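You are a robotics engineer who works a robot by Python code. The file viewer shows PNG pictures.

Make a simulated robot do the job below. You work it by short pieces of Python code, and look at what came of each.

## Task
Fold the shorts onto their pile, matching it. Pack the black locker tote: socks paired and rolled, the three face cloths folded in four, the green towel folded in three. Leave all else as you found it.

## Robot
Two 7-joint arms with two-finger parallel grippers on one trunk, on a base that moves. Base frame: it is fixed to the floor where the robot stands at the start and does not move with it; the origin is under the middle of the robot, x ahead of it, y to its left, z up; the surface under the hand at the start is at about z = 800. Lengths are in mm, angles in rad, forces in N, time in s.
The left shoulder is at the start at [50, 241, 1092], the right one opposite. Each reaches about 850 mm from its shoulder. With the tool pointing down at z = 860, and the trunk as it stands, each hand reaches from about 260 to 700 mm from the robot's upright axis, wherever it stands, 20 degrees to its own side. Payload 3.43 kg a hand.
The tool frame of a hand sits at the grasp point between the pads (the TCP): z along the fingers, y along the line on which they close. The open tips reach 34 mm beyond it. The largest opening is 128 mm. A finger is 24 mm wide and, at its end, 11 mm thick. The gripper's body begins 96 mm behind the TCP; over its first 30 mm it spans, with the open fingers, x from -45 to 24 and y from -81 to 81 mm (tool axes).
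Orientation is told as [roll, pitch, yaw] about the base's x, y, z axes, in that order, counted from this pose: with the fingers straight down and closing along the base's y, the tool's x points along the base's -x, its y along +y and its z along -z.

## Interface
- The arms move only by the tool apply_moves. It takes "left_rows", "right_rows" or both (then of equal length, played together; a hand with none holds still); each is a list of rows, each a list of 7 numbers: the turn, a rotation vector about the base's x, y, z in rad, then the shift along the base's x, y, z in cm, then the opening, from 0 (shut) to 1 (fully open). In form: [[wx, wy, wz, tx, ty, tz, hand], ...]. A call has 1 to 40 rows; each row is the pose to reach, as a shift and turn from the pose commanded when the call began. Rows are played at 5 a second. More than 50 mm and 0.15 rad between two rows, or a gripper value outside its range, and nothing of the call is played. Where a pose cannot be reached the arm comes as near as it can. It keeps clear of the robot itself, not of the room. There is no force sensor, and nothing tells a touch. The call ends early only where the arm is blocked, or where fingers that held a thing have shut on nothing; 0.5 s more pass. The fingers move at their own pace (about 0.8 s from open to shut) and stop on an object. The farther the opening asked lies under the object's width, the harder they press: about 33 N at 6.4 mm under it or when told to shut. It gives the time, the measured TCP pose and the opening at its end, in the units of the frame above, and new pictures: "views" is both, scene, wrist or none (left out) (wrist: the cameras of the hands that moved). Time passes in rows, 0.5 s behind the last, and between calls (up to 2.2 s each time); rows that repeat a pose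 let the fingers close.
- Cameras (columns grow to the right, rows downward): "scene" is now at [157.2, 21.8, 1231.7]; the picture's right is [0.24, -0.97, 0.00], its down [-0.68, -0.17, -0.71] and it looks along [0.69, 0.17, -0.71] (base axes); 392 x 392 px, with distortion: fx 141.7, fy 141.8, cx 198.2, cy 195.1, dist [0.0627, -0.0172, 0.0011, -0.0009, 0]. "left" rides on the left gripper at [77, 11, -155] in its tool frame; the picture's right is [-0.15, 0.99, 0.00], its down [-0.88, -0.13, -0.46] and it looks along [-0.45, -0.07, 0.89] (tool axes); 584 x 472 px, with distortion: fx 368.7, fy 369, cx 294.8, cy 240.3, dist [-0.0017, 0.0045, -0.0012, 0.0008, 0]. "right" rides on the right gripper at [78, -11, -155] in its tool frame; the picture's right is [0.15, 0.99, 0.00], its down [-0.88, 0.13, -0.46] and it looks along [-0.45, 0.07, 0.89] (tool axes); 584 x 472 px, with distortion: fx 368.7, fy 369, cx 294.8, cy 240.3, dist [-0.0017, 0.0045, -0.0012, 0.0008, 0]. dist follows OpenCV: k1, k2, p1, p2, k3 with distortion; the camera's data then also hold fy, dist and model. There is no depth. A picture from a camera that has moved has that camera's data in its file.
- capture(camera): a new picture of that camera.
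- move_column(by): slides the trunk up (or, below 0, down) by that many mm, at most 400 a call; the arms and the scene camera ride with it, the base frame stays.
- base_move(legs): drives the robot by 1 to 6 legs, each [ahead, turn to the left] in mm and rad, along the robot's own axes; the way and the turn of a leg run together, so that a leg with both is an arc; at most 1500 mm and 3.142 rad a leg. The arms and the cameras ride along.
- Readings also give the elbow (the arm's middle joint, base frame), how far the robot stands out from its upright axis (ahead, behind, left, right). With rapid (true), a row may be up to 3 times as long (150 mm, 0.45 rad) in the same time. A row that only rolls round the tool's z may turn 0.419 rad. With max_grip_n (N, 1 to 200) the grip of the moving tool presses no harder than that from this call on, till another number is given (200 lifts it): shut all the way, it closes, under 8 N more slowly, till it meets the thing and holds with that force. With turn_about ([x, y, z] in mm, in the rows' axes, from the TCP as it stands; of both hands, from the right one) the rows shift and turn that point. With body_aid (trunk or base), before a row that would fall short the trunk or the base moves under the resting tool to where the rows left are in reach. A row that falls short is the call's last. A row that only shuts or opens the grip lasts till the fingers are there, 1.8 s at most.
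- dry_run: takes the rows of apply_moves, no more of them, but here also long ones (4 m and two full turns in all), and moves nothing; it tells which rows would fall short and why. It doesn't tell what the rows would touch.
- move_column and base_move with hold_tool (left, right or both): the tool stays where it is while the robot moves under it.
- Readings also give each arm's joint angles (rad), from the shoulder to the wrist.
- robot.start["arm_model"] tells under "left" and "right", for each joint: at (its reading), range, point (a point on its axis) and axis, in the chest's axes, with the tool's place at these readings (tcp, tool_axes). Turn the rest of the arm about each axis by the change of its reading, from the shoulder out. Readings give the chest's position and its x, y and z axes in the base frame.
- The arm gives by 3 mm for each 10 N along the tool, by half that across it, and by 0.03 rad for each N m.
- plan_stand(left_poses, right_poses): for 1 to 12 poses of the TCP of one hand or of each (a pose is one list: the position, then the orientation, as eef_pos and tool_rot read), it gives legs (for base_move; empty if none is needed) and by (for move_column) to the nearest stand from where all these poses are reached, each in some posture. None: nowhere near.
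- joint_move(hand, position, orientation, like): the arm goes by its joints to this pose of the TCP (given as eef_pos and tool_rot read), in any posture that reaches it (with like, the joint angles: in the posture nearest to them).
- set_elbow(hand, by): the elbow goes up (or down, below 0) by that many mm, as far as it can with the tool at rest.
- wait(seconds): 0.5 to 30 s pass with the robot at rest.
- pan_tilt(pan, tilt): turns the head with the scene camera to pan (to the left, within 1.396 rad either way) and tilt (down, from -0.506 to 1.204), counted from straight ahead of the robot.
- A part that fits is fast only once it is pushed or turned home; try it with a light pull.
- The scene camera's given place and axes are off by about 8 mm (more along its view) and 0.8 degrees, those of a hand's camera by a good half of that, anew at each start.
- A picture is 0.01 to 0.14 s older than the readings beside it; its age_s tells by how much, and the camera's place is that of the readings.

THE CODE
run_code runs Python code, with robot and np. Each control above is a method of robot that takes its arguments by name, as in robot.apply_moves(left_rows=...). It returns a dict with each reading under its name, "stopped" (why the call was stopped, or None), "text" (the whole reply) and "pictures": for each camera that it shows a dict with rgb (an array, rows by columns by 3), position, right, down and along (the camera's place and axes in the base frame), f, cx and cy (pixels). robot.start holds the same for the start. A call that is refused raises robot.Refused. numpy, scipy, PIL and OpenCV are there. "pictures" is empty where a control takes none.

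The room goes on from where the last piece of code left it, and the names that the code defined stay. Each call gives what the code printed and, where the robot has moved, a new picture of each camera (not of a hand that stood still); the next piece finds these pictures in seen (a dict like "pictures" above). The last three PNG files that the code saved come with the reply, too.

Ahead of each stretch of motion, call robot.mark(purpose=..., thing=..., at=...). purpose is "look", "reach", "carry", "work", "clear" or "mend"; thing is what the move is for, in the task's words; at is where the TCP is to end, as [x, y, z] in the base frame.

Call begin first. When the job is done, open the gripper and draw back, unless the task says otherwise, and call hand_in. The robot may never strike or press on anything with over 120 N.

Request:
begin()

```text
The code runs in /workdir/runs/start0.
clock: 0.0
left_eef_pos: [469.3, 413.7, 1042.8]
left_tool_rot: [0.002, 0.002, 0.002]
left_finger_gap: 128.0
left_joint angles: [-0.562, 2.272, 0.614, 1.41, 2.15, -1.599, 0.25]
left_elbow: [175.0, 470.0, 1260.0]
right_eef_pos: [440.3, -4.8, 1042.1]
right_tool_rot: [-0.002, 0.002, 0.0]
right_finger_gap: 128.0
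right_joint angles: [1.881, 0.173, -1.386, 1.396, 1.843, -1.852, 1.292]
right_elbow: [343.0, -275.0, 1190.0]
trunk travel left (down, up): [-263.0, 138.0]
robot x, y, heading: [-0.5, -2.0, -0.0]
stands out: [510.0, 280.0, 540.0, 340.0]
chest position: [-0.0, -0.0, 1092.1]
chest axes: [[1.0, 0.0, 0.0], [0.0, 1.0, 0.0], [0.0, 0.0, 1.0]]
head pan, tilt: [0.244, 0.784]
at 0 s; pictures: scene, right, left
```

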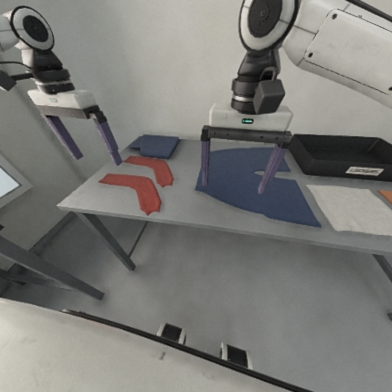

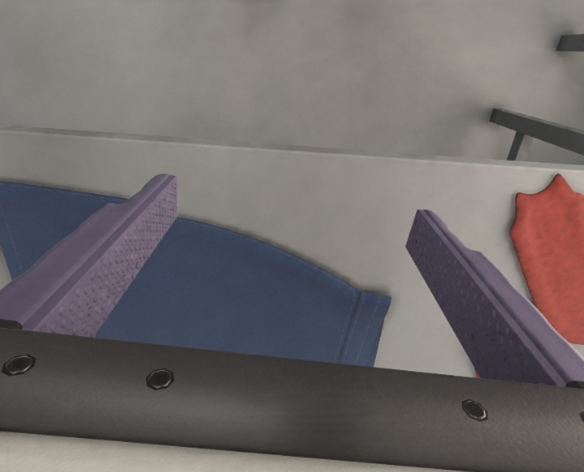

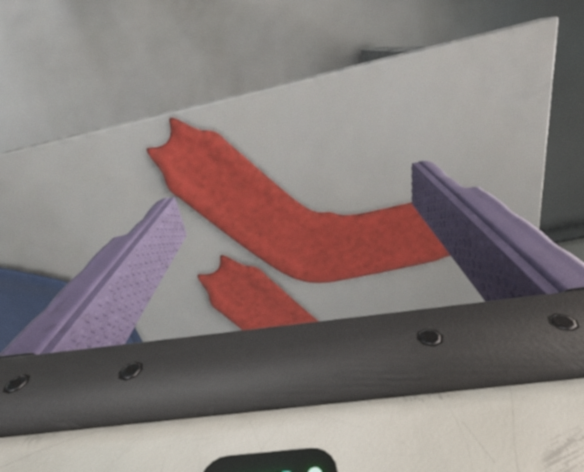

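```python
import cv2, json
from PIL import Image
st=robot.start
print(st.keys())
for k,v in st.items():
    if k not in('pictures',): print(k, v)
for c,p in st['pictures'].items():
    print(c,{k:v for k,v in p.items() if k!='rgb'})
im=Image.fromarray(st['pictures']['scene']['rgb']).resize((1176,1176),Image.LANCZOS); im.save('s.png')
```

```text
dict_keys(['stopped', 'text', 'clock', 'left_eef_pos', 'left_tool_rot', 'left_finger_gap', 'left_joint angles', 'left_elbow', 'right_eef_pos', 'right_tool_rot', 'right_finger_gap', 'right_joint angles', 'right_elbow', 'trunk travel left (down, up)', 'robot x, y, heading', 'stands out', 'chest position', 'chest axes', 'head pan, tilt', 'pictures', 'arm_model'])
stopped None
text clock: 0.0
left_eef_pos: [469.3, 413.7, 1042.8]
left_tool_rot: [0.002, 0.002, 0.002]
left_finger_gap: 128.0
left_joint angles: [-0.562, 2.272, 0.614, 1.41, 2.15, -1.599, 0.25]
left_elbow: [175.0, 470.0, 1260.0]
right_eef_pos: [440.3, -4.8, 1042.1]
right_tool_rot: [-0.002, 0.002, 0.0]
right_finger_gap: 128.0
right_joint angles: [1.881, 0.173, -1.386, 1.396, 1.843, -1.852, 1.292]
right_elbow: [343.0, -275.0, 1190.0]
trunk travel left (down, up): [-263.0, 138.0]
robot x, y, heading: [-0.5, -2.0, -0.0]
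stands out: [510.0, 280.0, 540.0, 340.0]
chest position: [-0.0, -0.0, 1092.1]
chest axes: [[1.0, 0.0, 0.0], [0.0, 1.0, 0.0], [0.0, 0.0, 1.0]]
head pan, tilt: [0.244, 0.784]
clock 0.0
left_eef_pos [469.3, 413.7, 1042.8]
left_tool_rot [0.002, 0.002, 0.002]
left_finger_gap 128.0
left_joint angles [-0.562, 2.272, 0.614, 1.41, 2.15, -1.599, 0.25]
left_elbow [175.0, 470.0, 1260.0]
right_eef_pos [440.3, -4.8, 1042.1]
right_tool_rot [-0.002, 0.002, 0.0]
right_finger_gap 128.0
right_joint angles [1.881, 0.173, -1.386, 1.396, 1.843, -1.852, 1.292]
right_elbow [343.0, -275.0, 1190.0]
trunk travel left (down, up) [-263.0, 138.0]
robot x, y, heading [-0.5, -2.0, -0.0]
stands out [510.0, 280.0, 540.0, 340.0]
chest position [-0.0, -0.0, 1092.1]
chest axes [[1.0, 0.0, 0.0], [0.0, 1.0, 0.0], [0.0, 0.0, 1.0]]
head pan, tilt [0.244, 0.784]
arm_model {'left': {'at': [-0.56235, 2.27242, 0.61505, 1.40988, 2.15042, -1.5989, 0.24941], 'range': [[-1.15192, 2.96706], [-0.40143, 2.56563], [-2.56563, 2.56563], [0.03491, 2.51327], [-2.86234, 2.86234], [-2.00713, 2.00713], [-3.00197, 3.00197]], 'point': [[50.0, 176.7, 0.0], [50.0, 241.1, 0.0], [82.0, 312.2, 50.8], [175.2, 470.5, 168.0], [272.1, 463.2, 181.5], [469.8, 413.2, 186.7], [469.7, 413.3, 131.7]], 'axis': [[0.0, -1.0, 0.0], [0.846, 0.0, -0.5332], [-0.3442, -0.7638, -0.5461], [0.1555, 0.5272, -0.8354], [-0.9691, 0.2453, -0.0256], [-0.2453, -0.9694, -0.0018], [0.002, -0.0024, 1.0]], 'slides': [False, False, False, False, False, False, False], 'tcp': [469.3, 413.7, -49.3], 'tool_axes': [[-1.0, -0.0016, 0.0019], [-0.0016, 1.0, 0.0024], [-0.002, 0.0024, -1.0]]}, 'right': {'at': [1.88234, 0.17226, -1.38614, 1.39574, 1.84324, -1.85145, 1.29119], 'range': [[-1.15192, 2.96706], [-0.40143, 2.56563], [-2.56563, 2.56563], [0.03491, 2.51327], [-2.86234, 2.86234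], [-2.00713, 2.00713], [-3.00197, 3.00197]], 'point': [[50.0, -176.8, 0.0], [50.0, -241.2, 0.0], [137.2, -257.1, 28.1], [342.8, -274.9, 98.1], [386.4, -193.0, 129.7], [440.6, -4.5, 186.0], [440.6, -4.6, 131.0]], 'axis': [[0.0, -1.0, 0.0], [0.3065, 0.0, -0.9519], [0.9378, -0.1713, 0.302], [-0.3312, -0.181, 0.926], [0.2657, 0.9238, 0.2756], [0.9611, -0.2762, -0.0009], [-0.0012, -0.0011, -1.0]], 'slides': [False, False, False, False, False, False, False], 'tcp': [440.3, -4.8, -50.0], 'tool_axes': [[-1.0, 0.0002, 0.0012], [0.0002, 1.0, -0.0011], [-0.0012, -0.0011, -1.0]]}}
scene {'position': array([ 157.2,   21.8, 1231.7]), 'right': array([ 0.2426, -0.9701,  0.    ]), 'down': array([-0.6844, -0.1711, -0.7087]), 'along': array([ 0.6876,  0.1719, -0.7055]), 'f': 141.7, 'cx': 198.2, 'cy': 195.1, 'fy': 141.8, 'dist': array([ 0.0627, -0.0172,  0.0011, -0.0009,  0.    ]), 'model': 'radial', 'age_s': 0.067}
right {'position': array([ 362.3,  -16.4, 1197.9]), 'right': array([-0.1466,  0.9891, -0.0016]), 'down': array([0.881 , 0.1313, 0.4546]), 'along': array([ 0.4498,  0.0653, -0.8907]), 'f': 368.7, 'cx': 294.8, 'cy': 240.3, 'fy': 369.0, 'dist': array([-0.0017,  0.0045, -0.0012,  0.0008,  0.    ]), 'model': 'radial', 'age_s': 0.083}
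left {'position': array([ 392.5,  424.6, 1197.4]), 'right': array([0.1445, 0.9896, 0.0017]), 'down': array([ 0.8816, -0.1295,  0.4538]), 'along': array([ 0.4493, -0.0641, -0.8911]), 'f': 368.7, 'cx': 294.8, 'cy': 240.3, 'fy': 369.0, 'dist': array([-0.0017,  0.0045, -0.0012,  0.0008,  0.    ]), 'model': 'radial', 'age_s': 0.088}
at 0 s; pictures: s.png
```

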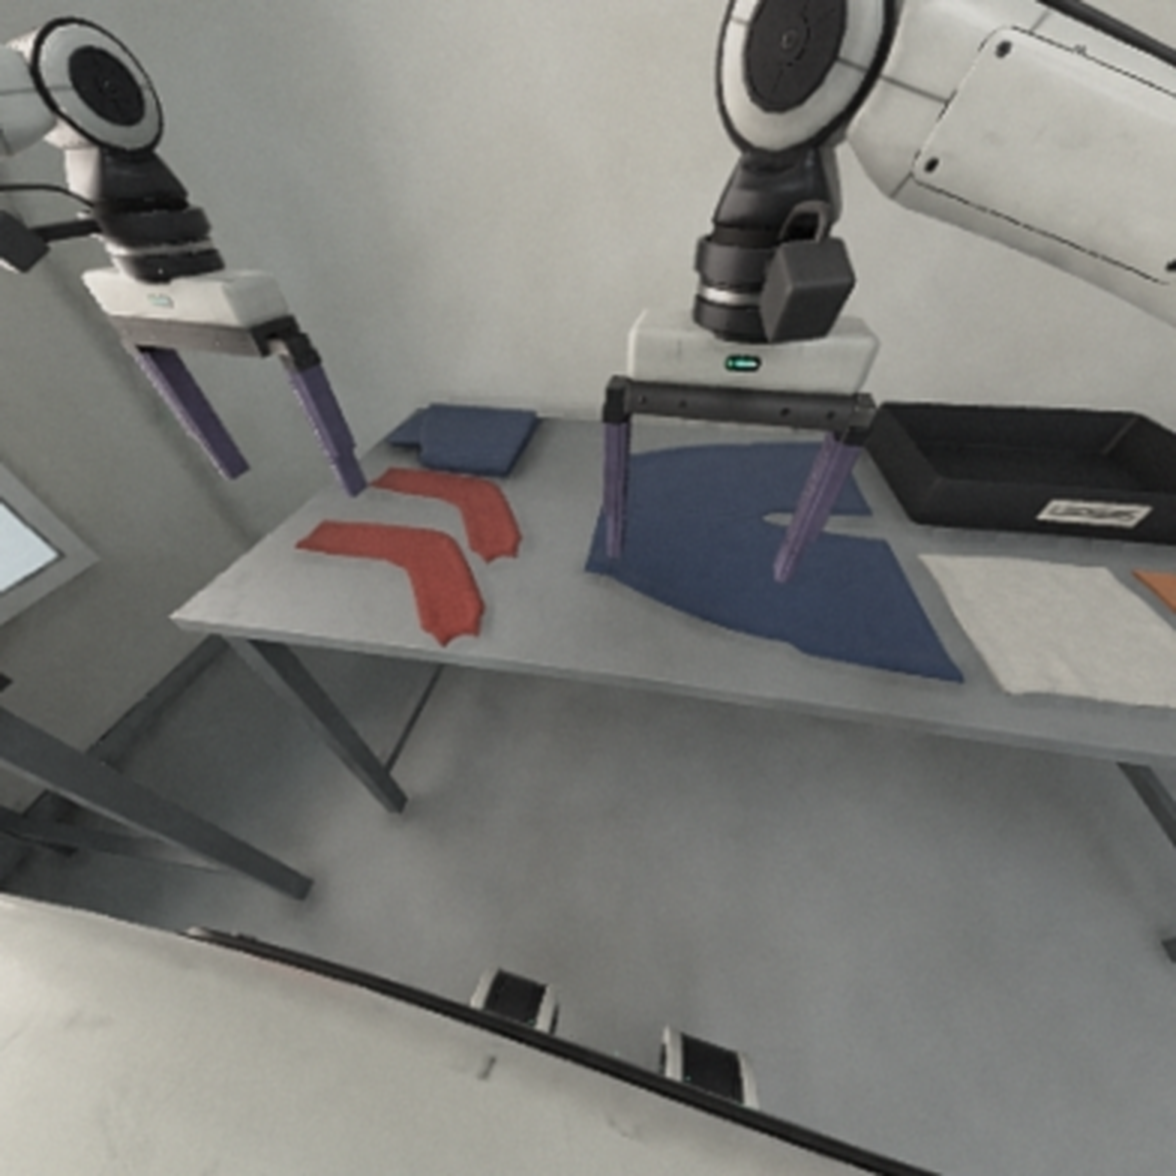

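```python
def K_(p): return np.array([[p['f'],0,p['cx']],[0,p.get('fy',p['f']),p['cy']],[0,0,1.]])
def Rc(p): return np.array([p['right'],p['down'],p['along']],float)
def proj(p,P):
    P=np.asarray(P,float).reshape(-1,3)
    c=(P-np.array(p['position']))@Rc(p).T
    z=c[:,2]; x=c[:,0]/z; y=c[:,1]/z
    k1,k2,p1,p2,k3=p['dist']; r2=x*x+y*y
    d=1+k1*r2+k2*r2**2+k3*r2**3
    xd=x*d+2*p1*x*y+p2*(r2+2*x*x); yd=y*d+p1*(r2+2*y*y)+2*p2*x*y
    u=p['f']*xd+p['cx']; v=p.get('fy',p['f'])*yd+p['cy']
    bad=(z<=1)|(r2>4.5)
    u[bad]=-999; v[bad]=-999
    return np.stack([u,v],1)
def ray(p,uv):
    uv=np.asarray(uv,float).reshape(-1,1,2)
    n=cv2.undistortPointsIter(uv,K_(p),np.array(p['dist'],float),None,None,(cv2.TERM_CRITERIA_COUNT|cv2.TERM_CRITERIA_EPS,100,1e-9)).reshape(-1,2)
    d=np.c_[n,np.ones(len(n))]@Rc(p)
    return d/np.linalg.norm(d,axis=1)[:,None]
def onz(p,uv,z=800):
    d=ray(p,uv); o=np.array(p['position'])
    t=(z-o[2])/d[:,2]
    return o+d*t[:,None]
def ortho(p,xr,yr,z=800,s=1.0,grid=50,name=None,gain=1.0):
    # up = +x , left = +y
    xs=np.arange(xr[1],xr[0],-1/s); ys=np.arange(yr[1],yr[0],-1/s)
    X,Y=np.meshgrid(xs,ys,indexing='ij')
    uv=proj(p,np.c_[X.ravel(),Y.ravel(),np.full(X.size,z)]).astype(np.float32)
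    im=cv2.remap(p['rgb'],uv[:,0].reshape(X.shape),uv[:,1].reshape(X.shape),cv2.INTER_CUBIC)
    if gain!=1: im=np.clip(im.astype(float)*gain,0,255).astype(np.uint8)
    im=np.ascontiguousarray(im)
    if grid:
        ov=im.copy()
        for x in range(int(np.ceil(xr[0]/grid))*grid,int(xr[1]),grid):
            r=int(round((xr[1]-x)*s)); cv2.line(ov,(0,r),(im.shape[1],r),(255,255,0),1)
        for y in range(int(np.ceil(yr[0]/grid))*grid,int(yr[1]),grid):
            c=int(round((yr[1]-y)*s)); cv2.line(ov,(c,0),(c,im.shape[0]),(255,255,0),1)
        im=cv2.addWeighted(ov,0.25,im,0.75,0)
        g=grid if grid*s>=45 else grid*2
        for x in range(int(np.ceil(xr[0]/g))*g,int(xr[1]),g):
            r=int(round((xr[1]-x)*s)); cv2.putText(im,str(x),(2,r-2),0,0.4,(255,255,0),1)
        for y in range(int(np.ceil(yr[0]/g))*g,int(yr[1]),g):
            c=int(round((yr[1]-y)*s)); cv2.putText(im,str(y),(c+2,12),0,0.4,(255,255,0),1)
    if name: Image.fromarray(im).save(name)
    return im
def big(p,name,s=3,box=None):
    im=Image.fromarray(p['rgb'])
    if box: im=im.crop(box)
    im.resize((int(im.width*s),int(im.height*s)),Image.LANCZOS).save(name)
S0=st['pictures']['scene']; L0=st['pictures']['left']; R0=st['pictures']['right']
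ortho(S0,(300,1200),(-700,900),800,0.8,name='o0.png')
robot.mark(purpose='look',thing='the table, tote and cloths',at=[440,-5,1042])
r=robot.pan_tilt(pan=-0.75,tilt=0.7)
S1=r['pictures']['scene']
big(S1,'s.png')
ortho(S1,(200,1200),(-1500,200),800,0.8,name='o1.png')
```

```text
at 2 s; pictures: scene, o0.png, s.png, o1.png
```

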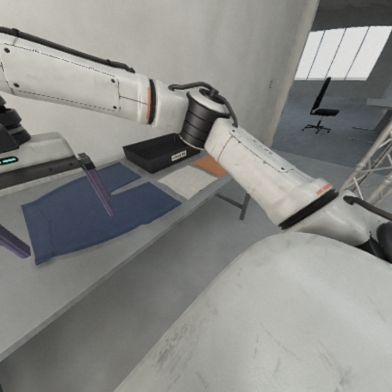

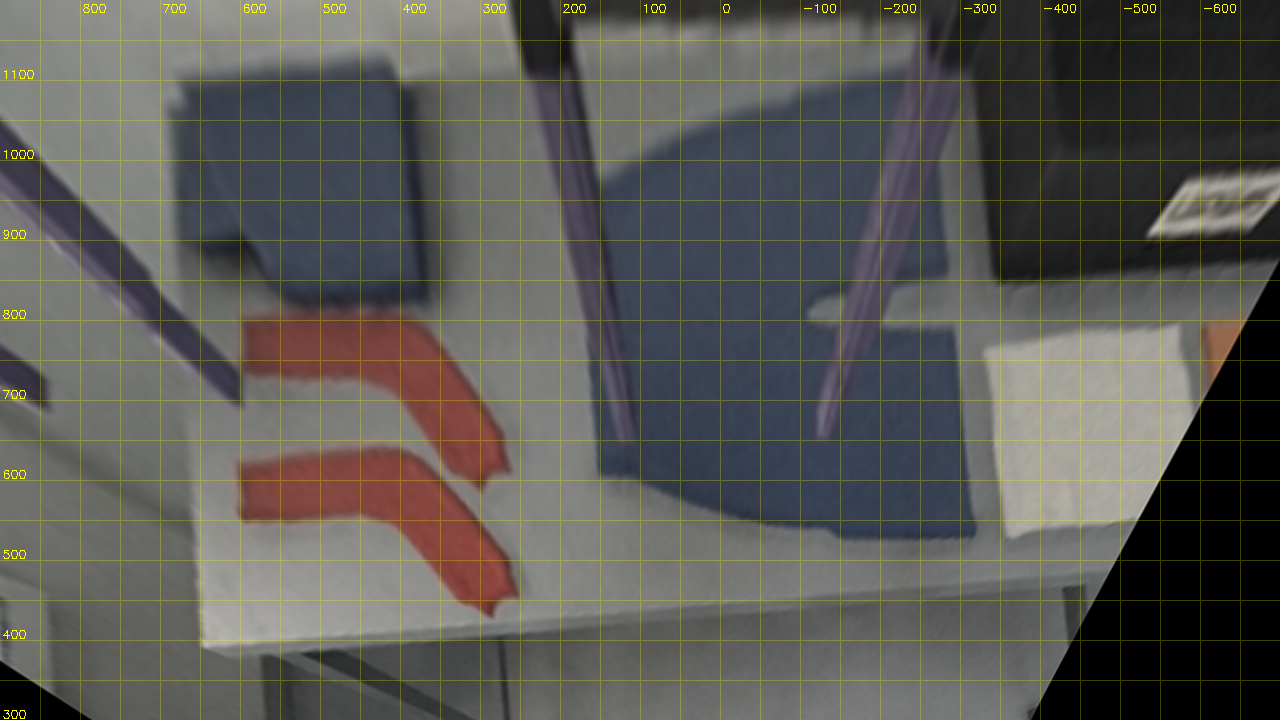

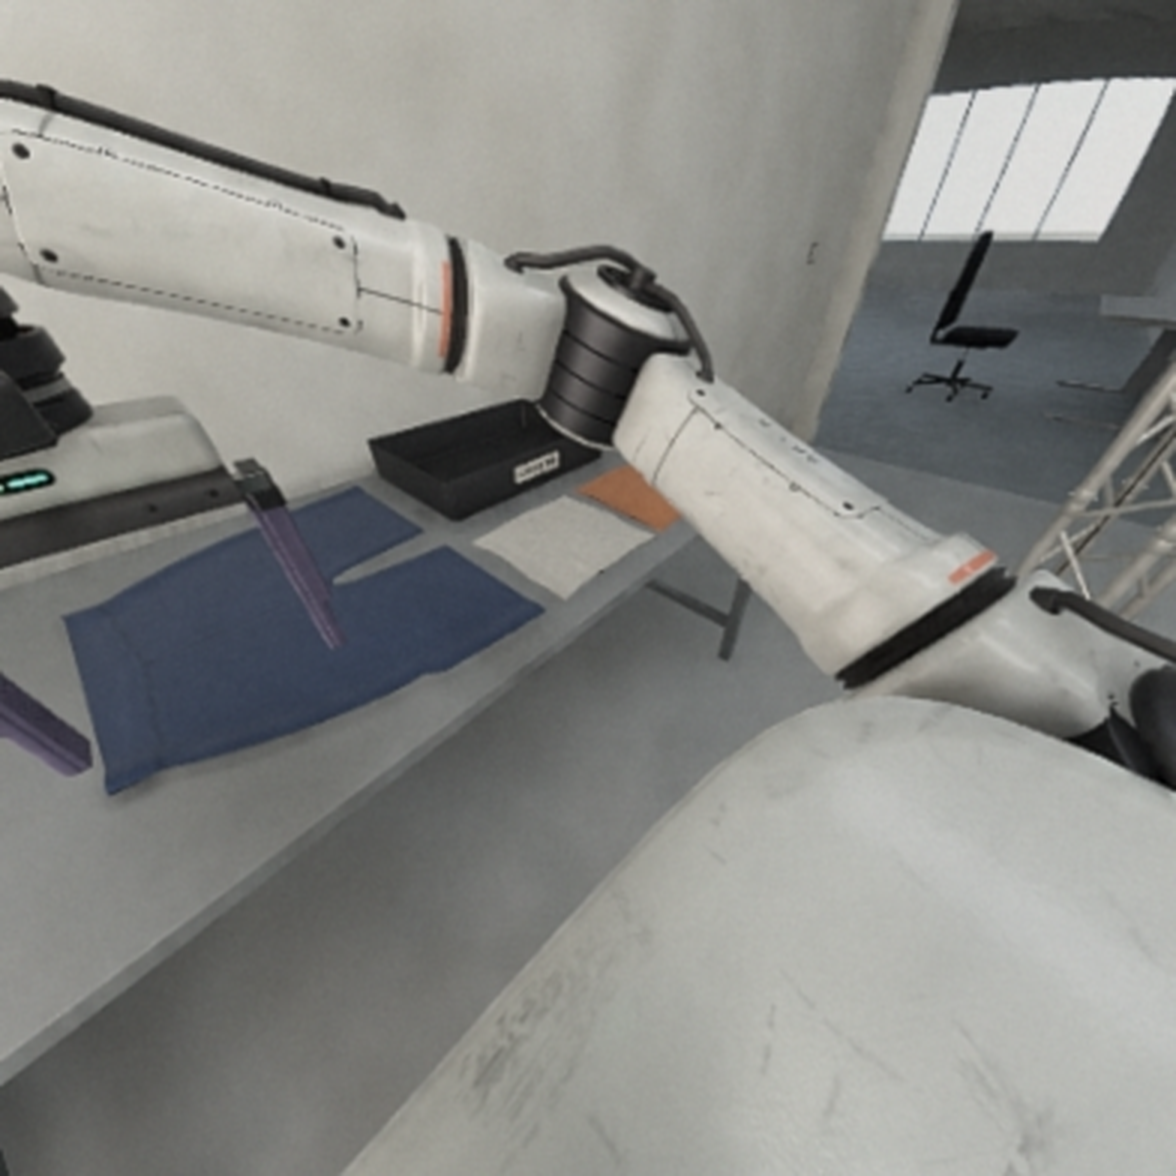

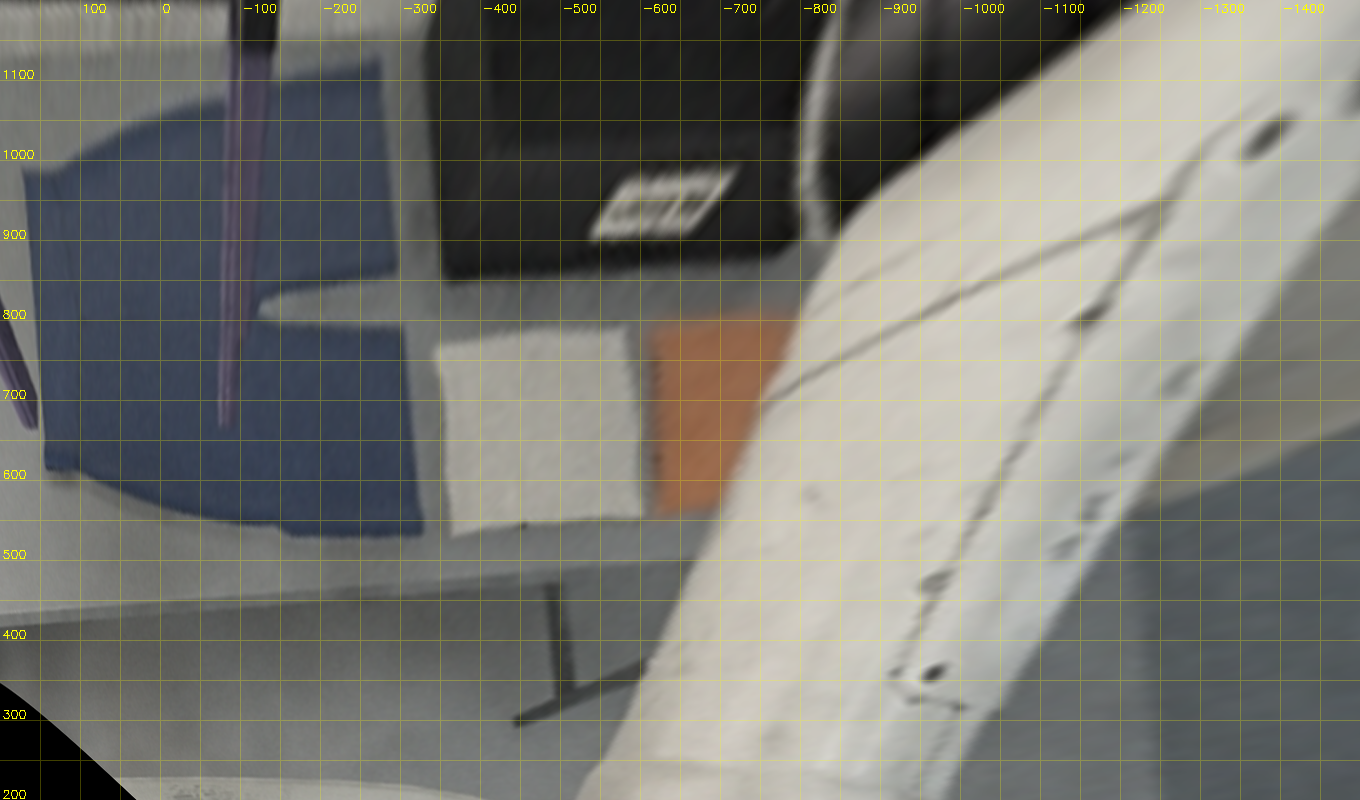

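```python
print(onz(S0,[[172,326],[236,346]],100), onz(S0,[[172,326],[236,346]],200))
print('legs',onz(S0,[[133,269],[101,298],[391,317]],0), onz(S1,[[241,219]],0))
robot.mark(purpose='look',thing='the pile of shorts',at=[469,414,1043])
r=robot.pan_tilt(pan=0.75,tilt=0.55)
S2=r['pictures']['scene']
big(S2,'s.png')
ortho(S2,(700,1200),(250,800),810,2,name='o1.png',gain=1.5)
```

```text
[[ 190.26693019  184.76715729  100.        ]
 [ 202.06287816 -176.05050276  100.        ]] [[ 187.34504894  170.36694899  200.        ]
 [ 198.0986758  -158.56790996  200.        ]]
legs [[  425.61230465   622.62391714     0.        ]
 [  213.03402853   730.96719607     0.        ]
 [  583.72020762 -1153.51659942     0.        ]] [[  582.78280379 -1137.99376442     0.        ]]
at 4 s; pictures: scene, s.png, o1.png
```

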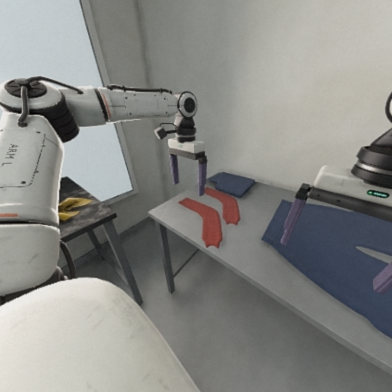

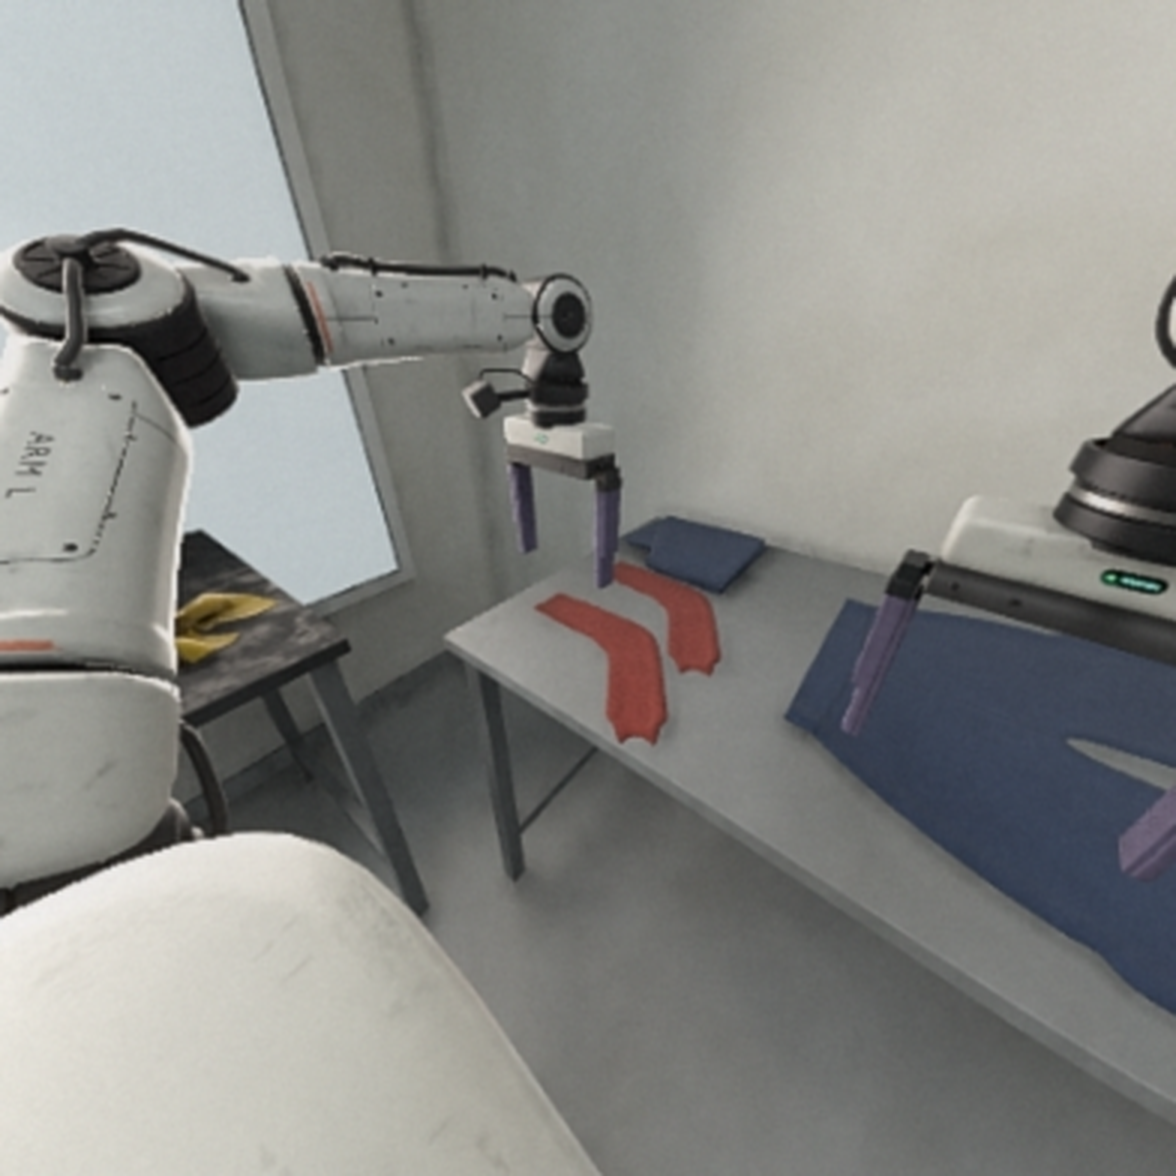

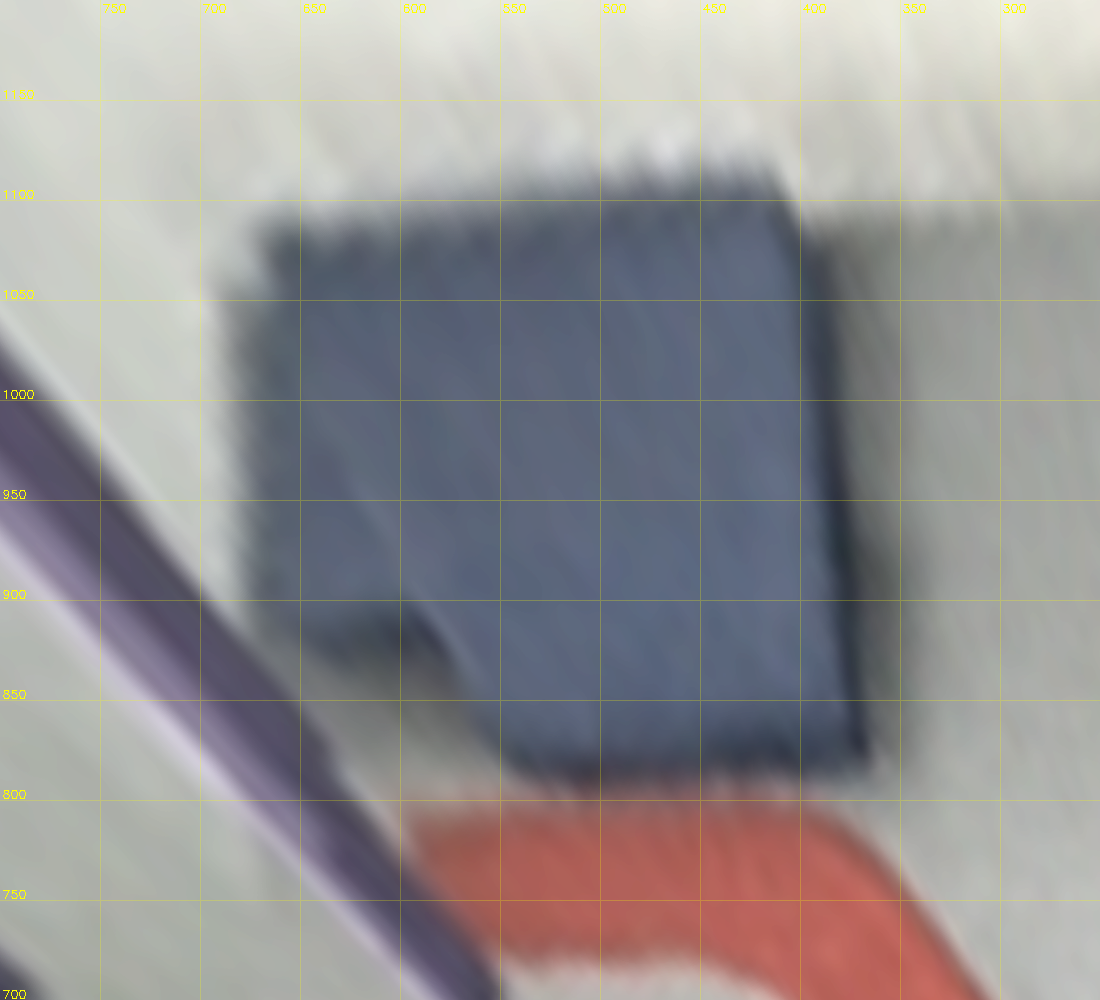

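```python
from scipy.spatial.transform import Rotation as Rot
print('side table corner',onz(S2,[[116,215],[62,237],[65,177]],800),onz(S2,[[141,303],[172,292]],0))
print('chest edge rays',ray(S0,[[60,310],[160,338],[250,372],[290,390]]))
for x in (700,800,900,1000,1050,1100,1150):
    for pitch in (0,-0.8):
        try:
            r=robot.plan_stand(right_poses=[[x,-240,830,0,pitch,0]])
            print(x,pitch,r['text'][:300])
        except Exception as e: print(x,e)
r=robot.dry_run(right_rows=[[0,0,0,25,-24,-20,1]]); print(r)
```

```text
side table corner [[ 274.93257823  741.96693972  800.        ]
 [  78.38301735  755.35707115  800.        ]
 [ 206.15978985 1469.22267333  800.        ]] [[230.50386641 729.3275965    0.        ]
 [429.26711379 616.32334862   0.        ]]
chest edge rays [[-0.03782396  0.59909238 -0.79978602]
 [-0.02281459  0.18173067 -0.98308365]
 [-0.02184413 -0.23128351 -0.97264113]
 [-0.02923173 -0.36921079 -0.92888584]]
700 0 legs: [[225.0, 0.0]]
by: 0.0
700 -0.8 legs: []
by: 0.0
800 0 legs: [[300.0, 0.0]]
by: 0.0
800 -0.8 legs: [[150.0, 0.0]]
by: 0.0
900 0 legs: [[300.0, 0.0], [0.0, 0.262]]
by: 0.0
900 -0.8 legs: [[225.0, 0.0]]
by: 0.0
1000 0 legs: [[0.0, -0.464], [335.4, 0.0], [0.0, 2.035]]
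by: -100.0
1000 -0.8 legs: [[300.0, 0.0]]
by: 0.0
1050 0 legs: [[0.0, -0.644], [375.0, 0.0], [0.0, 2.215]]
by: -100.0
1050 -0.8 legs: [[300.0, 0.0], [0.0, 0.262]]
by: 0.0
1100 0 legs: [[0.0, -0.644], [375.0, 0.0], [0.0, 2.215]]
by: -100.0
1100 -0.8 legs: [[0.0, -0.321], [237.2, 0.0], [0.0, 1.368]]
by: 0.0
1150 0 legs: None
by: None
1150 -0.8 legs: [[0.0, -0.244], [309.2, 0.0], [0.0, 1.815]]
by: -100.0
{'stopped': None, 'text': 'right hand would fall short: row 1 (row 1: joint 4 at its end (1 is at the shoulder); short by 46.0 mm and 0.0 rad; no clear posture reaches the last pose from here; it does with the base 100.0 mm ahead and 0.0 to the left; it does with the tool turned by [0.367, -0.367, 0.0] rad about the base axes; with body_aid the robot looks for a place from which the rows are in reach)', 'right hand would fall short': 'row 1 (row 1: joint 4 at its end (1 is at the shoulder); short by 46.0 mm and 0.0 rad; no clear posture reaches the last pose from here; it does with the base 100.0 mm ahead and 0.0 to the left; it does with the tool turned by [0.367, -0.367, 0.0] rad about the base axes; with body_aid the robot looks for a place from which the rows are in reach)', 'pictures': {}}
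at 4 s; pictures: scene
```

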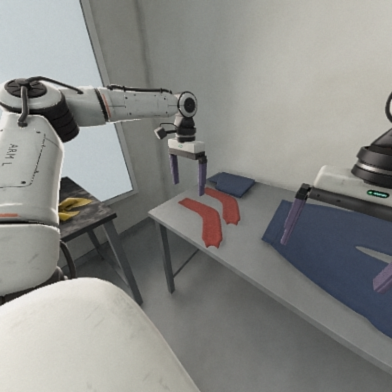

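```python
def tri(obs):
    A=np.zeros((3,3)); b=np.zeros(3)
    for p,uv in obs:
        d=ray(p,uv)[0]; M=np.eye(3)-np.outer(d,d); A+=M; b+=M@np.array(p['position'])
    X=np.linalg.solve(A,b)
    return X.round(1),[ (proj(p,X)[0]-uv).round(1) for p,uv in obs]
print(tri([(R0,[558,174]),(L0,[172,117])]))
print(tri([(R0,[517,193]),(L0,[148,150])]))
print(tri([(R0,[558,174]),(L0,[172,117]),(S0,[148,215])]))
print(tri([(L0,[557,17]),(S0,[57.5,205])]))
print(tri([(L0,[557,17]),(S2,[148,212])]))
print(tri([(R0,[391,296]),(S0,[195,190])]))
print(tri([(R0,[391,296]),(S1,[36,265])]))
ortho(L0,(300,800),(100,750),800,1.5,name='a.png')
ortho(R0,(300,800),(-350,400),800,1.5,name='b.png')
```

```text
(array([436.4, 290. , 798.2]), [array([ 1.3, -2.7]), array([0.5, 3.1])])
(array([464.9, 254.4, 798.2]), [array([ 0.7, -1.9]), array([0.3, 2.1])])
(array([435.9, 289.6, 794.8]), [array([-0.8, -4.1]), array([0.9, 2.1]), array([-0.2, -0.7])])
(array([403.5, 679.6, 777.2]), [array([-3.7,  4.5]), array([-1.4,  0.3])])
(array([402.2, 679.9, 777.8]), [array([-2.8,  2.9]), array([-0.6, -0.1])])
(array([651.5, 163.9, 758.4]), [array([-1.7, -1.3]), array([-0.4, -0.4])])
(array([644.4, 159. , 771.6]), [array([-1.7, -0.3]), array([-1.1,  0.5])])
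at 4 s; pictures: a.png, b.png
```

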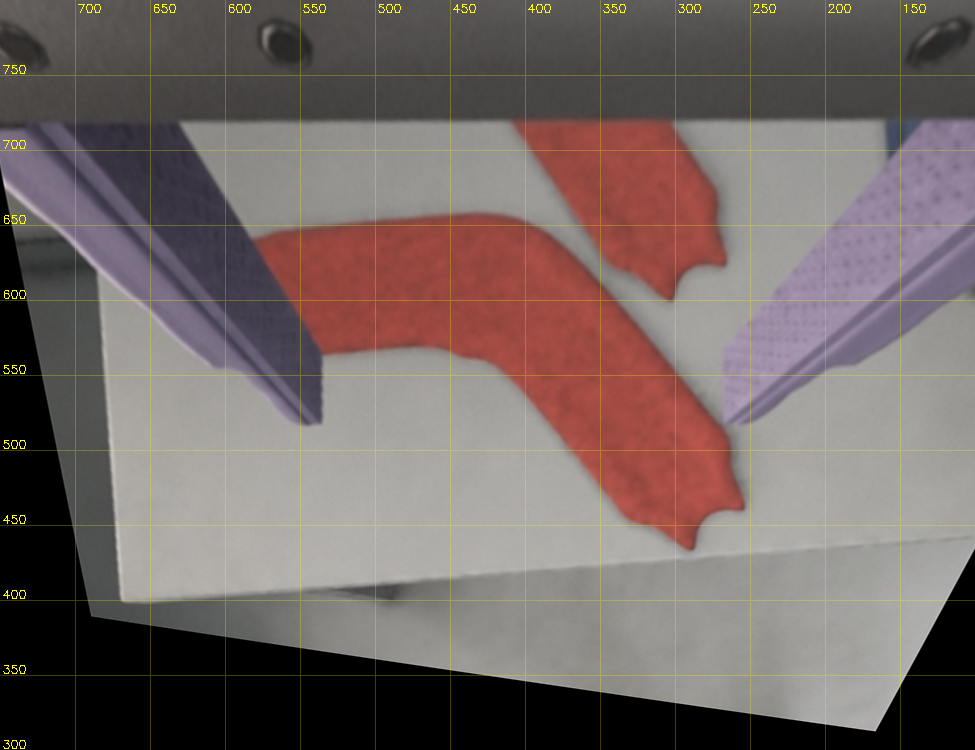

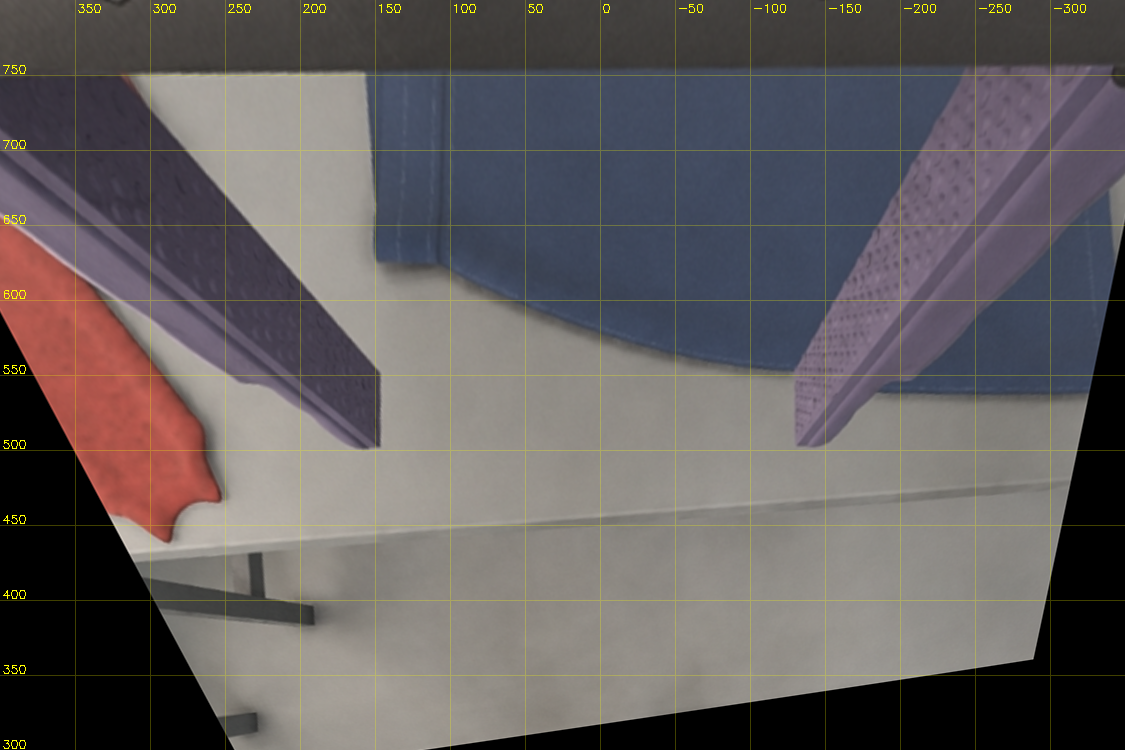

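```python
RB=np.diag([-1.,1,-1])
def R_of(rpy): return Rot.from_euler('xyz',rpy).as_matrix()@RB
def rpy_of(R): return Rot.from_matrix(R@RB.T).as_euler('xyz')
AM=st['arm_model']
def fk(h,q):
    m=AM[h]; R=np.eye(3); t=np.zeros(3); pts=[];axs=[]
    for i in range(7):
        a=np.array(m['axis'][i]); a=a/np.linalg.norm(a); p=np.array(m['point'][i])
        pts.append(R@p+t); axs.append(R@a)
        Ri=Rot.from_rotvec(a*(q[i]-m['at'][i])).as_matrix()
        t=R@(p-Ri@p)+t; R=R@Ri
    return R@np.array(m['tcp'])+t, R@np.array(m['tool_axes']).T, np.array(pts),np.array(axs)
for h,P in (('left',L0),('right',R0)):
    p=np.array(st[h+'_eef_pos']); R=R_of(st[h+'_tool_rot'])
    pts=[p+R@np.array([x,y,34]) for y in(-64,64,-75,75) for x in (12,-12)]
    uv=proj(P,pts); print(h,uv.round(1))
    im=cv2.resize(P['rgb'][130:290,110:480],None,fx=3.5,fy=3.5,interpolation=cv2.INTER_CUBIC)
    for u,v in uv: cv2.circle(im,(int((u+.5-110)*3.5),int((v+.5-130)*3.5)),3,(0,255,0),-1)
    Image.fromarray(im).save(h+'.png')
for h in('left','right'):
    p,R,pts,axs=fk(h,[0,0,0,0,0,0,0]); print(h,p.round(0),R.round(2),pts.round(0),axs.round(2),sep='\n')
```

```text
left [[176.3 206. ]
 [188.4 244.4]
 [412.3 172.6]
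 [412.4 214.4]
 [156.9 208.7]
 [170.  246.8]
 [433.6 169.6]
 [432.5 211.7]]
right [[179.1 174. ]
 [178.9 215.4]
 [413.2 207. ]
 [401.1 245.1]
 [158.1 171.1]
 [159.  212.7]
 [432.4 209.7]
 [419.4 247.5]]
left
[  50.  241. -846.]
[[-1. -0.  0.]
 [-0.  1.  0.]
 [-0.  0. -1.]]
[[  50.  177.    0.]
 [  50.  241.    0.]
 [  50.  241.  -93.]
 [  70.  241. -310.]
 [  50.  241. -406.]
 [  50.  241. -610.]
 [  50.  241. -665.]]
[[ 0. -1.  0.]
 [ 1.  0. -0.]
 [ 0. -0.  1.]
 [-0. -1. -0.]
 [-0. -0.  1.]
 [-0. -1. -0.]
 [-0. -0.  1.]]
right
[  50. -241. -846.]
[[-1.  0.  0.]
 [ 0.  1.  0.]
 [-0.  0. -1.]]
[[  50. -177.    0.]
 [  50. -241.    0.]
 [  50. -241.  -93.]
 [  70. -241. -310.]
 [  50. -241. -406.]
 [  50. -241. -610.]
 [  50. -241. -665.]]
[[ 0. -1.  0.]
 [-1.  0.  0.]
 [-0.  0. -1.]
 [-0. -1. -0.]
 [ 0.  0. -1.]
 [-0. -1. -0.]
 [ 0.  0. -1.]]
at 4 s; pictures: left.png, right.png
```

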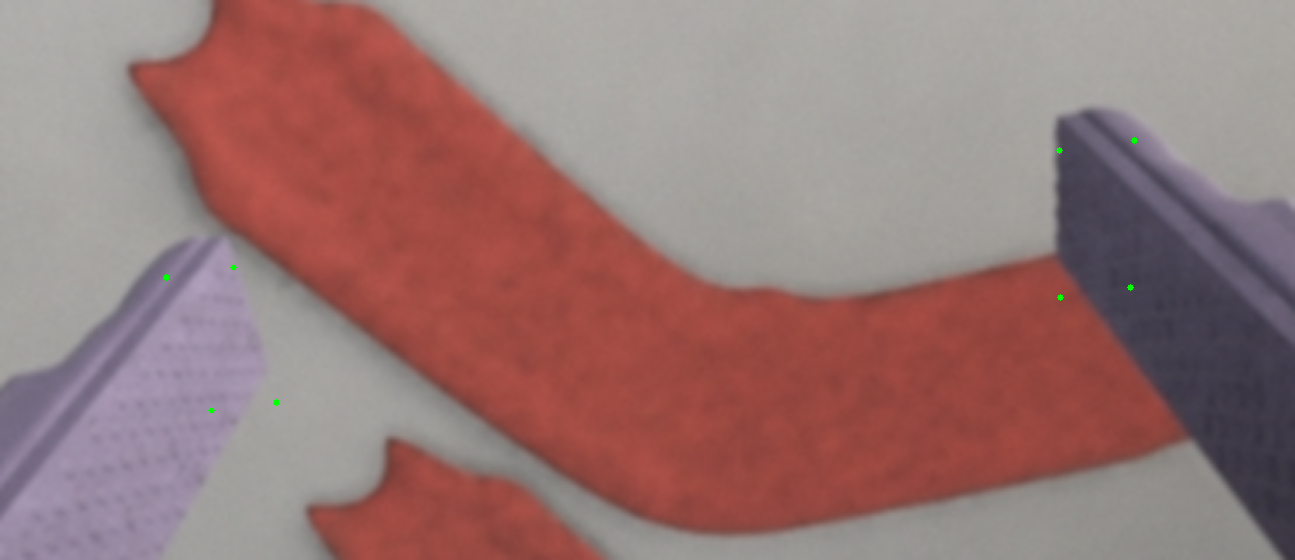

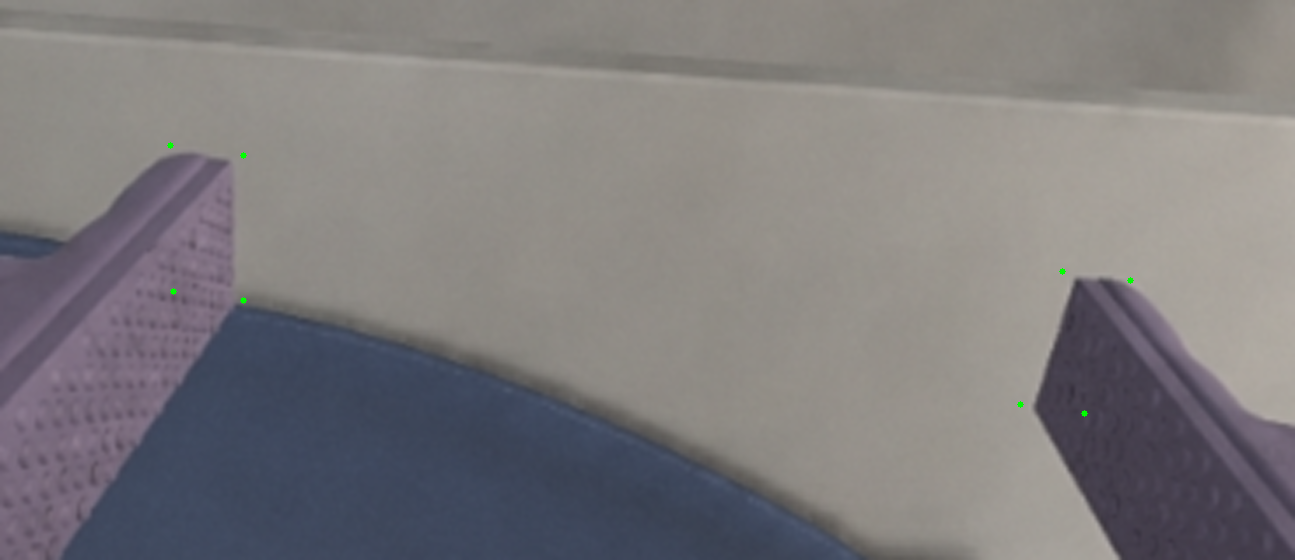

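```python
from scipy.interpolate import PchipInterpolator
from scipy.optimize import least_squares
np.set_printoptions(suppress=True,precision=2,linewidth=170)
TH=0.077; O=np.array([453.,0,0]); RT=Rot.from_euler('z',TH).as_matrix()
def T2B(p): return np.asarray(p,float)@RT.T+O
def B2T(p): return (np.asarray(p,float)-O)@RT
# pose vector: d,v,z (finger tips' middle, table frame), lean to +d, lean to +v, yaw, opening mm
def Rv(w): return RT@Rot.from_rotvec([w[4],-w[3],0]).as_matrix()@Rot.from_euler('z',w[5]).as_matrix()@RB
def tcp(w): return T2B(w[:3])-34*Rv(w)[:,2]
def vec(p,R,g,yawref=0):
    tip=B2T(np.array(p)+34*R[:,2]); Rt=RT.T@R; z=Rt[:,2]
    a=np.arccos(np.clip(-z[2],-1,1)); n=np.hypot(z[0],z[1]); ad,av=(a*z[0]/n,a*z[1]/n) if n>1e-9 else (0,0)
    M=Rot.from_rotvec([av,-ad,0]).as_matrix().T@Rt@RB.T
    y=np.arctan2(M[1,0],M[0,0]); y+=2*np.pi*np.round((yawref-y)/(2*np.pi))
    return np.array([*tip,ad,av,y,g])
def drop(w):
    R=Rv(w); g=w[6]/2
    return max(-(R@np.array([x,y,0]))[2] for x in(-12,12) for y in(-g-5,g+5))
last=dict(st); cur={}
def meas(h): return vec(last[h+'_eef_pos'],R_of(last[h+'_tool_rot']),last[h+'_finger_gap'],cur[h][5] if h in cur else 0)
for h in('left','right'): cur[h]=meas(h)
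def upd(r):
    for k,v in r.items():
        if k not in('pictures',): last[k]=v
def sync(hs=('left','right')):
    for h in hs:
        g=cur[h][6]; cur[h]=meas(h); cur[h][6]=g
def spline(h,wps,start=None):
    s=cur[h] if start is None else start
    ts=[-1,0]+[t for t,_ in wps]; ts.append(ts[-1]+1)
    W=[s,s]+[np.array(w,float) for _,w in wps]; W.append(W[-1])
    f=PchipInterpolator(ts,np.array(W),axis=0)
    return f(np.arange(1,ts[-2]+1))
def rows_of(h,W):
    p0=tcp(cur[h]); R0_=Rv(cur[h])
    return [[*map(float,Rot.from_matrix(Rv(w)@R0_.T).as_rotvec()),*map(float,(tcp(w)-p0)/10),float(np.clip(w[6]/128,0,1))] for w in W]
def steps(h,W):
    A=[cur[h]]+list(W)
    return (round(max(np.linalg.norm(tcp(a)-tcp(b)) for a,b in zip(A,A[1:])),1),round(max(Rot.from_matrix(Rv(a)@Rv(b).T).magnitude() for a,b in zip(A,A[1:])),3))
def prep(L,R):
    D={h:np.array(W,float) for h,W in(('left',L),('right',R)) if W is not None}
    n=max(len(W) for W in D.values())
    return {h:np.vstack([W]+[W[-1:]]*(n-len(W))) for h,W in D.items()}
def dry(L=None,R=None):
    D=prep(L,R); print({h:steps(h,W) for h,W in D.items()},len(list(D.values())[0]))
    t=robot.dry_run(**{h+'_rows':rows_of(h,W) for h,W in D.items()})['text']; print(t); return t
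def status(hs=('left','right')):
    for h in hs: print(h,'meas',meas(h),'err',(meas(h)-cur[h])[:3],'q',last[h+'_joint angles'])
    print('t',last['clock'],'base',B2T(last['chest position']),'head',round(np.arctan2(last['chest axes'][0][1],last['chest axes'][0][0])-TH,3))
def go(L=None,R=None,views='none',**kw):
    D=prep(L,R)
    r=robot.apply_moves(views=views,**{h+'_rows':rows_of(h,W) for h,W in D.items()},**kw); upd(r)
    for h,W in D.items(): cur[h]=W[-1].copy()
    if r['stopped'] or 'short' in r['text']:
        print('!!!',r['text']); sync(D.keys())
    status(D.keys()); return r
def mark(p,thing,w): robot.mark(purpose=p,thing=thing,at=[round(float(x),1) for x in tcp(w)])
def drive(legs,**kw):
    r=robot.base_move(legs=legs,**kw); upd(r); sync()
    if r['stopped']: print('!!!',r['text'])
    status(); return r
def column(by,**kw):
    r=robot.move_column(by=by,**kw); upd(r); sync()
    if r['stopped']: print('!!!',r['text'])
    status(); return r
print(cur)
L=spline('left',[(8,[50,330,1000,0.6,0,-0.05,80])])
R=spline('right',[(8,[10,-130,960,0.5,0,0,80])])
dry(L,R)
L=spline('left',[(16,[200,92,810,0.7,0,0,55])])
R=spline('right',[(16,[78,-298,810,0.7,0,0,55])])
dry(L,R)
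```

```text
{'left': array([  48.01,  411.29, 1008.8 ,   -0.  ,    0.  ,   -0.08,  128.  ]), 'right': array([ -13.1 ,   -3.87, 1008.1 ,   -0.  ,   -0.  ,   -0.08,  128.  ])}
{'left': (np.float64(15.5), 0.111), 'right': (np.float64(25.2), 0.093)} 8
every row is in reach
{'left': (np.float64(37.5), 0.066), 'right': (np.float64(34.2), 0.066)} 16
left hand would fall short: row 12, 13, 14, 15, 16 (row 12: joint 1, 2 at its end (1 is at the shoulder); short by 31.0 mm and 0.052 rad; the last pose is in reach with the trunk moved by 50.0 mm; with body_aid the robot looks for a place from which the rows are in reach)
at 4 s; pictures: scene
```

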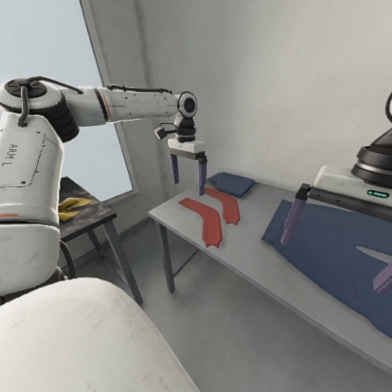

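```python
def chest_now():
    return np.array(last['chest position']),np.array(last['chest axes']).T
def chest_at(d,v,head,z): return T2B([d,v,z]),Rot.from_euler('z',TH+head).as_matrix()
def ik(h,w,q0,chest=None,pull=0.0,qref=None,it=80):
    c,C=chest or chest_now(); p=C.T@(tcp(w)-c); R=C.T@Rv(w)
    lo,hi=np.array(AM[h]['range']).T; q=np.clip(np.array(q0,float),lo+.03,hi-.03)
    for k in range(it):
        pp,RR,pts,axs=fk(h,q)
        e=np.r_[(p-pp)/300,Rot.from_matrix(R@RR.T).as_rotvec()]
        J=np.vstack([np.cross(axs,pp-pts).T/300,axs.T])
        Ji=J.T@np.linalg.inv(J@J.T+1e-4*np.eye(6))
        dq=Ji@e
        if qref is not None and k<it-15: dq+=(np.eye(7)-Ji@J)@((np.array(qref)-q)*0.3)
        m=np.abs(dq).max()
        q=np.clip(q+dq*min(1,0.3/max(m,1e-9)),lo+.03,hi-.03)
        if m<1e-4 and (qref is None or k>=it-15): break
    pp,RR,pts,axs=fk(h,q)
    return q,np.linalg.norm(p-pp),Rot.from_matrix(R@RR.T).magnitude(),pts[3]
QR={'right':np.array([0.9,0.7,-0.9,1.4,1.2,-1.3,0.3])}
QR['left']=QR['right'].copy()
for h in('left','right'): print(h,fk(h,QR[h])[0],fk(h,QR[h])[1][:,2])
print(fk('left',st['right_joint angles'])[:2],fk('right',st['right_joint angles'])[:2])
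```

```text
left [ 578.23  228.86 -345.14] [ 0.24 -0.3  -0.92]
right [ 578.16 -228.89 -345.06] [ 0.24  0.3  -0.92]
(array([440.48,   5.06, -50.48]), array([[-1., -0., -0.],
       [-0.,  1.,  0.],
       [ 0.,  0., -1.]])) (array([440.35,  -5.17, -50.45]), array([[-1.,  0., -0.],
       [ 0.,  1., -0.],
       [ 0., -0., -1.]]))
at 4 s; pictures: none, as the robot has not moved
```

```python
def sols(h,w,chest=None,n=60,seed=0):
    rng=np.random.default_rng(seed); lo,hi=np.array(AM[h]['range']).T; out=[]
    for i in range(n):
        q,e,a,el=ik(h,w,rng.uniform(lo,hi),chest)
        if e<1 and a<.01: out.append((min((q-lo).min(),(hi-q).min()),q,el))
    out.sort(key=lambda t:-t[0]); return out
for w in ([50,330,1000,0.6,0,-0.05,80],[200,92,810,0.7,0,0,55]):
    print(w)
    for m,q,el in sols('left',np.array(w))[:14]: print(round(m,2),q,el.round(0))
```

```text
[50, 330, 1000, 0.6, 0, -0.05, 80]
0.32 [-0.4   1.91  0.75  2.19 -1.61  1.27 -2.23] [110. 528. 102.]
0.32 [-0.12  2.11  0.37  2.19 -1.49  1.04 -2.24] [ 88. 504. 162.]
0.31 [ 2.63  1.26 -2.26  2.19  1.51 -1.32  0.91] [115. 532.  89.]
0.29 [ 2.64  1.26 -2.28  2.19  1.51 -1.32  0.91] [114. 531.  90.]
0.24 [ 1.22  1.2  -0.66  2.19 -1.85  1.77 -2.31] [173. 525. -29.]
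0.21 [ 2.71  1.24 -2.35  2.19  1.52 -1.29  0.91] [111. 530.  98.]
0.21 [ 2.71  1.24 -2.36  2.19 -1.62  1.29 -2.23] [111. 529.  98.]
0.15 [ 1.1   1.13 -0.51  2.19  1.24 -1.85  0.8 ] [185. 517. -49.]
0.13 [-0.    2.43  0.09  2.19  1.87 -0.7   0.82] [ 71. 441. 237.]
0.12 [ 1.07  1.1  -0.46  2.19 -1.92  1.89 -2.35] [189. 513. -57.]
0.12 [-0.    2.45  0.08  2.19  1.88 -0.69  0.81] [ 71. 438. 240.]
0.07 [ 1.02  1.04 -0.38  2.19  1.18 -1.94  0.77] [198. 505. -70.]
0.04 [ 1.    1.02 -0.35  2.19  1.17 -1.97  0.76] [202. 501. -76.]
0.03 [-1.12  1.82  1.56  2.19  1.42 -1.5   0.89] [136. 537.  41.]
[200, 92, 810, 0.7, 0, 0, 55]
0.7 [ 1.62  0.42 -1.87  1.6   0.87 -1.15  1.51] [340. 351.   7.]
0.59 [ 1.62  0.42 -1.87  1.6  -2.27  1.15 -1.63] [340. 351.   8.]
0.55 [ 1.55  0.44 -1.78  1.6  -2.31  1.2  -1.68] [339. 355. -11.]
0.54 [ 1.73  0.38 -2.03  1.6  -2.2   1.06 -1.55] [342. 340.  37.]
0.47 [ 0.94  0.32 -0.95  1.6   0.35 -1.53  0.96] [ 299.  322. -167.]
0.41 [ 0.73  0.11 -0.61  1.6   0.07 -1.6   0.67] [ 269.  263. -219.]
0.34 [ 1.86  0.3  -2.22  1.6   1.03 -0.93  1.69] [341. 319.  75.]
0.31 [ 1.89  0.29 -2.26  1.6  -2.09  0.9  -1.43] [341. 314.  82.]
0.26 [ 1.15  0.42 -1.24  1.6  -2.6   1.44 -1.98] [ 318.  349. -114.]
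0.21 [ 1.08  0.39 -1.15  1.6  -2.65  1.47 -2.04] [ 313.  343. -131.]
0.19 [ 1.96  0.22 -2.38  1.6  -2.04  0.81 -1.37] [338. 295. 103.]
0.12 [ 2.    0.18 -2.44  1.6   1.13 -0.76  1.81] [336. 283. 115.]
0.11 [ 2.01  0.16 -2.46  1.6   1.14 -0.74  1.82] [335. 279. 118.]
0.05 [ 2.05  0.12 -2.52  1.6   1.17 -0.69  1.85] [332. 267. 127.]
at 4 s; pictures: none, as the robot has not moved
```

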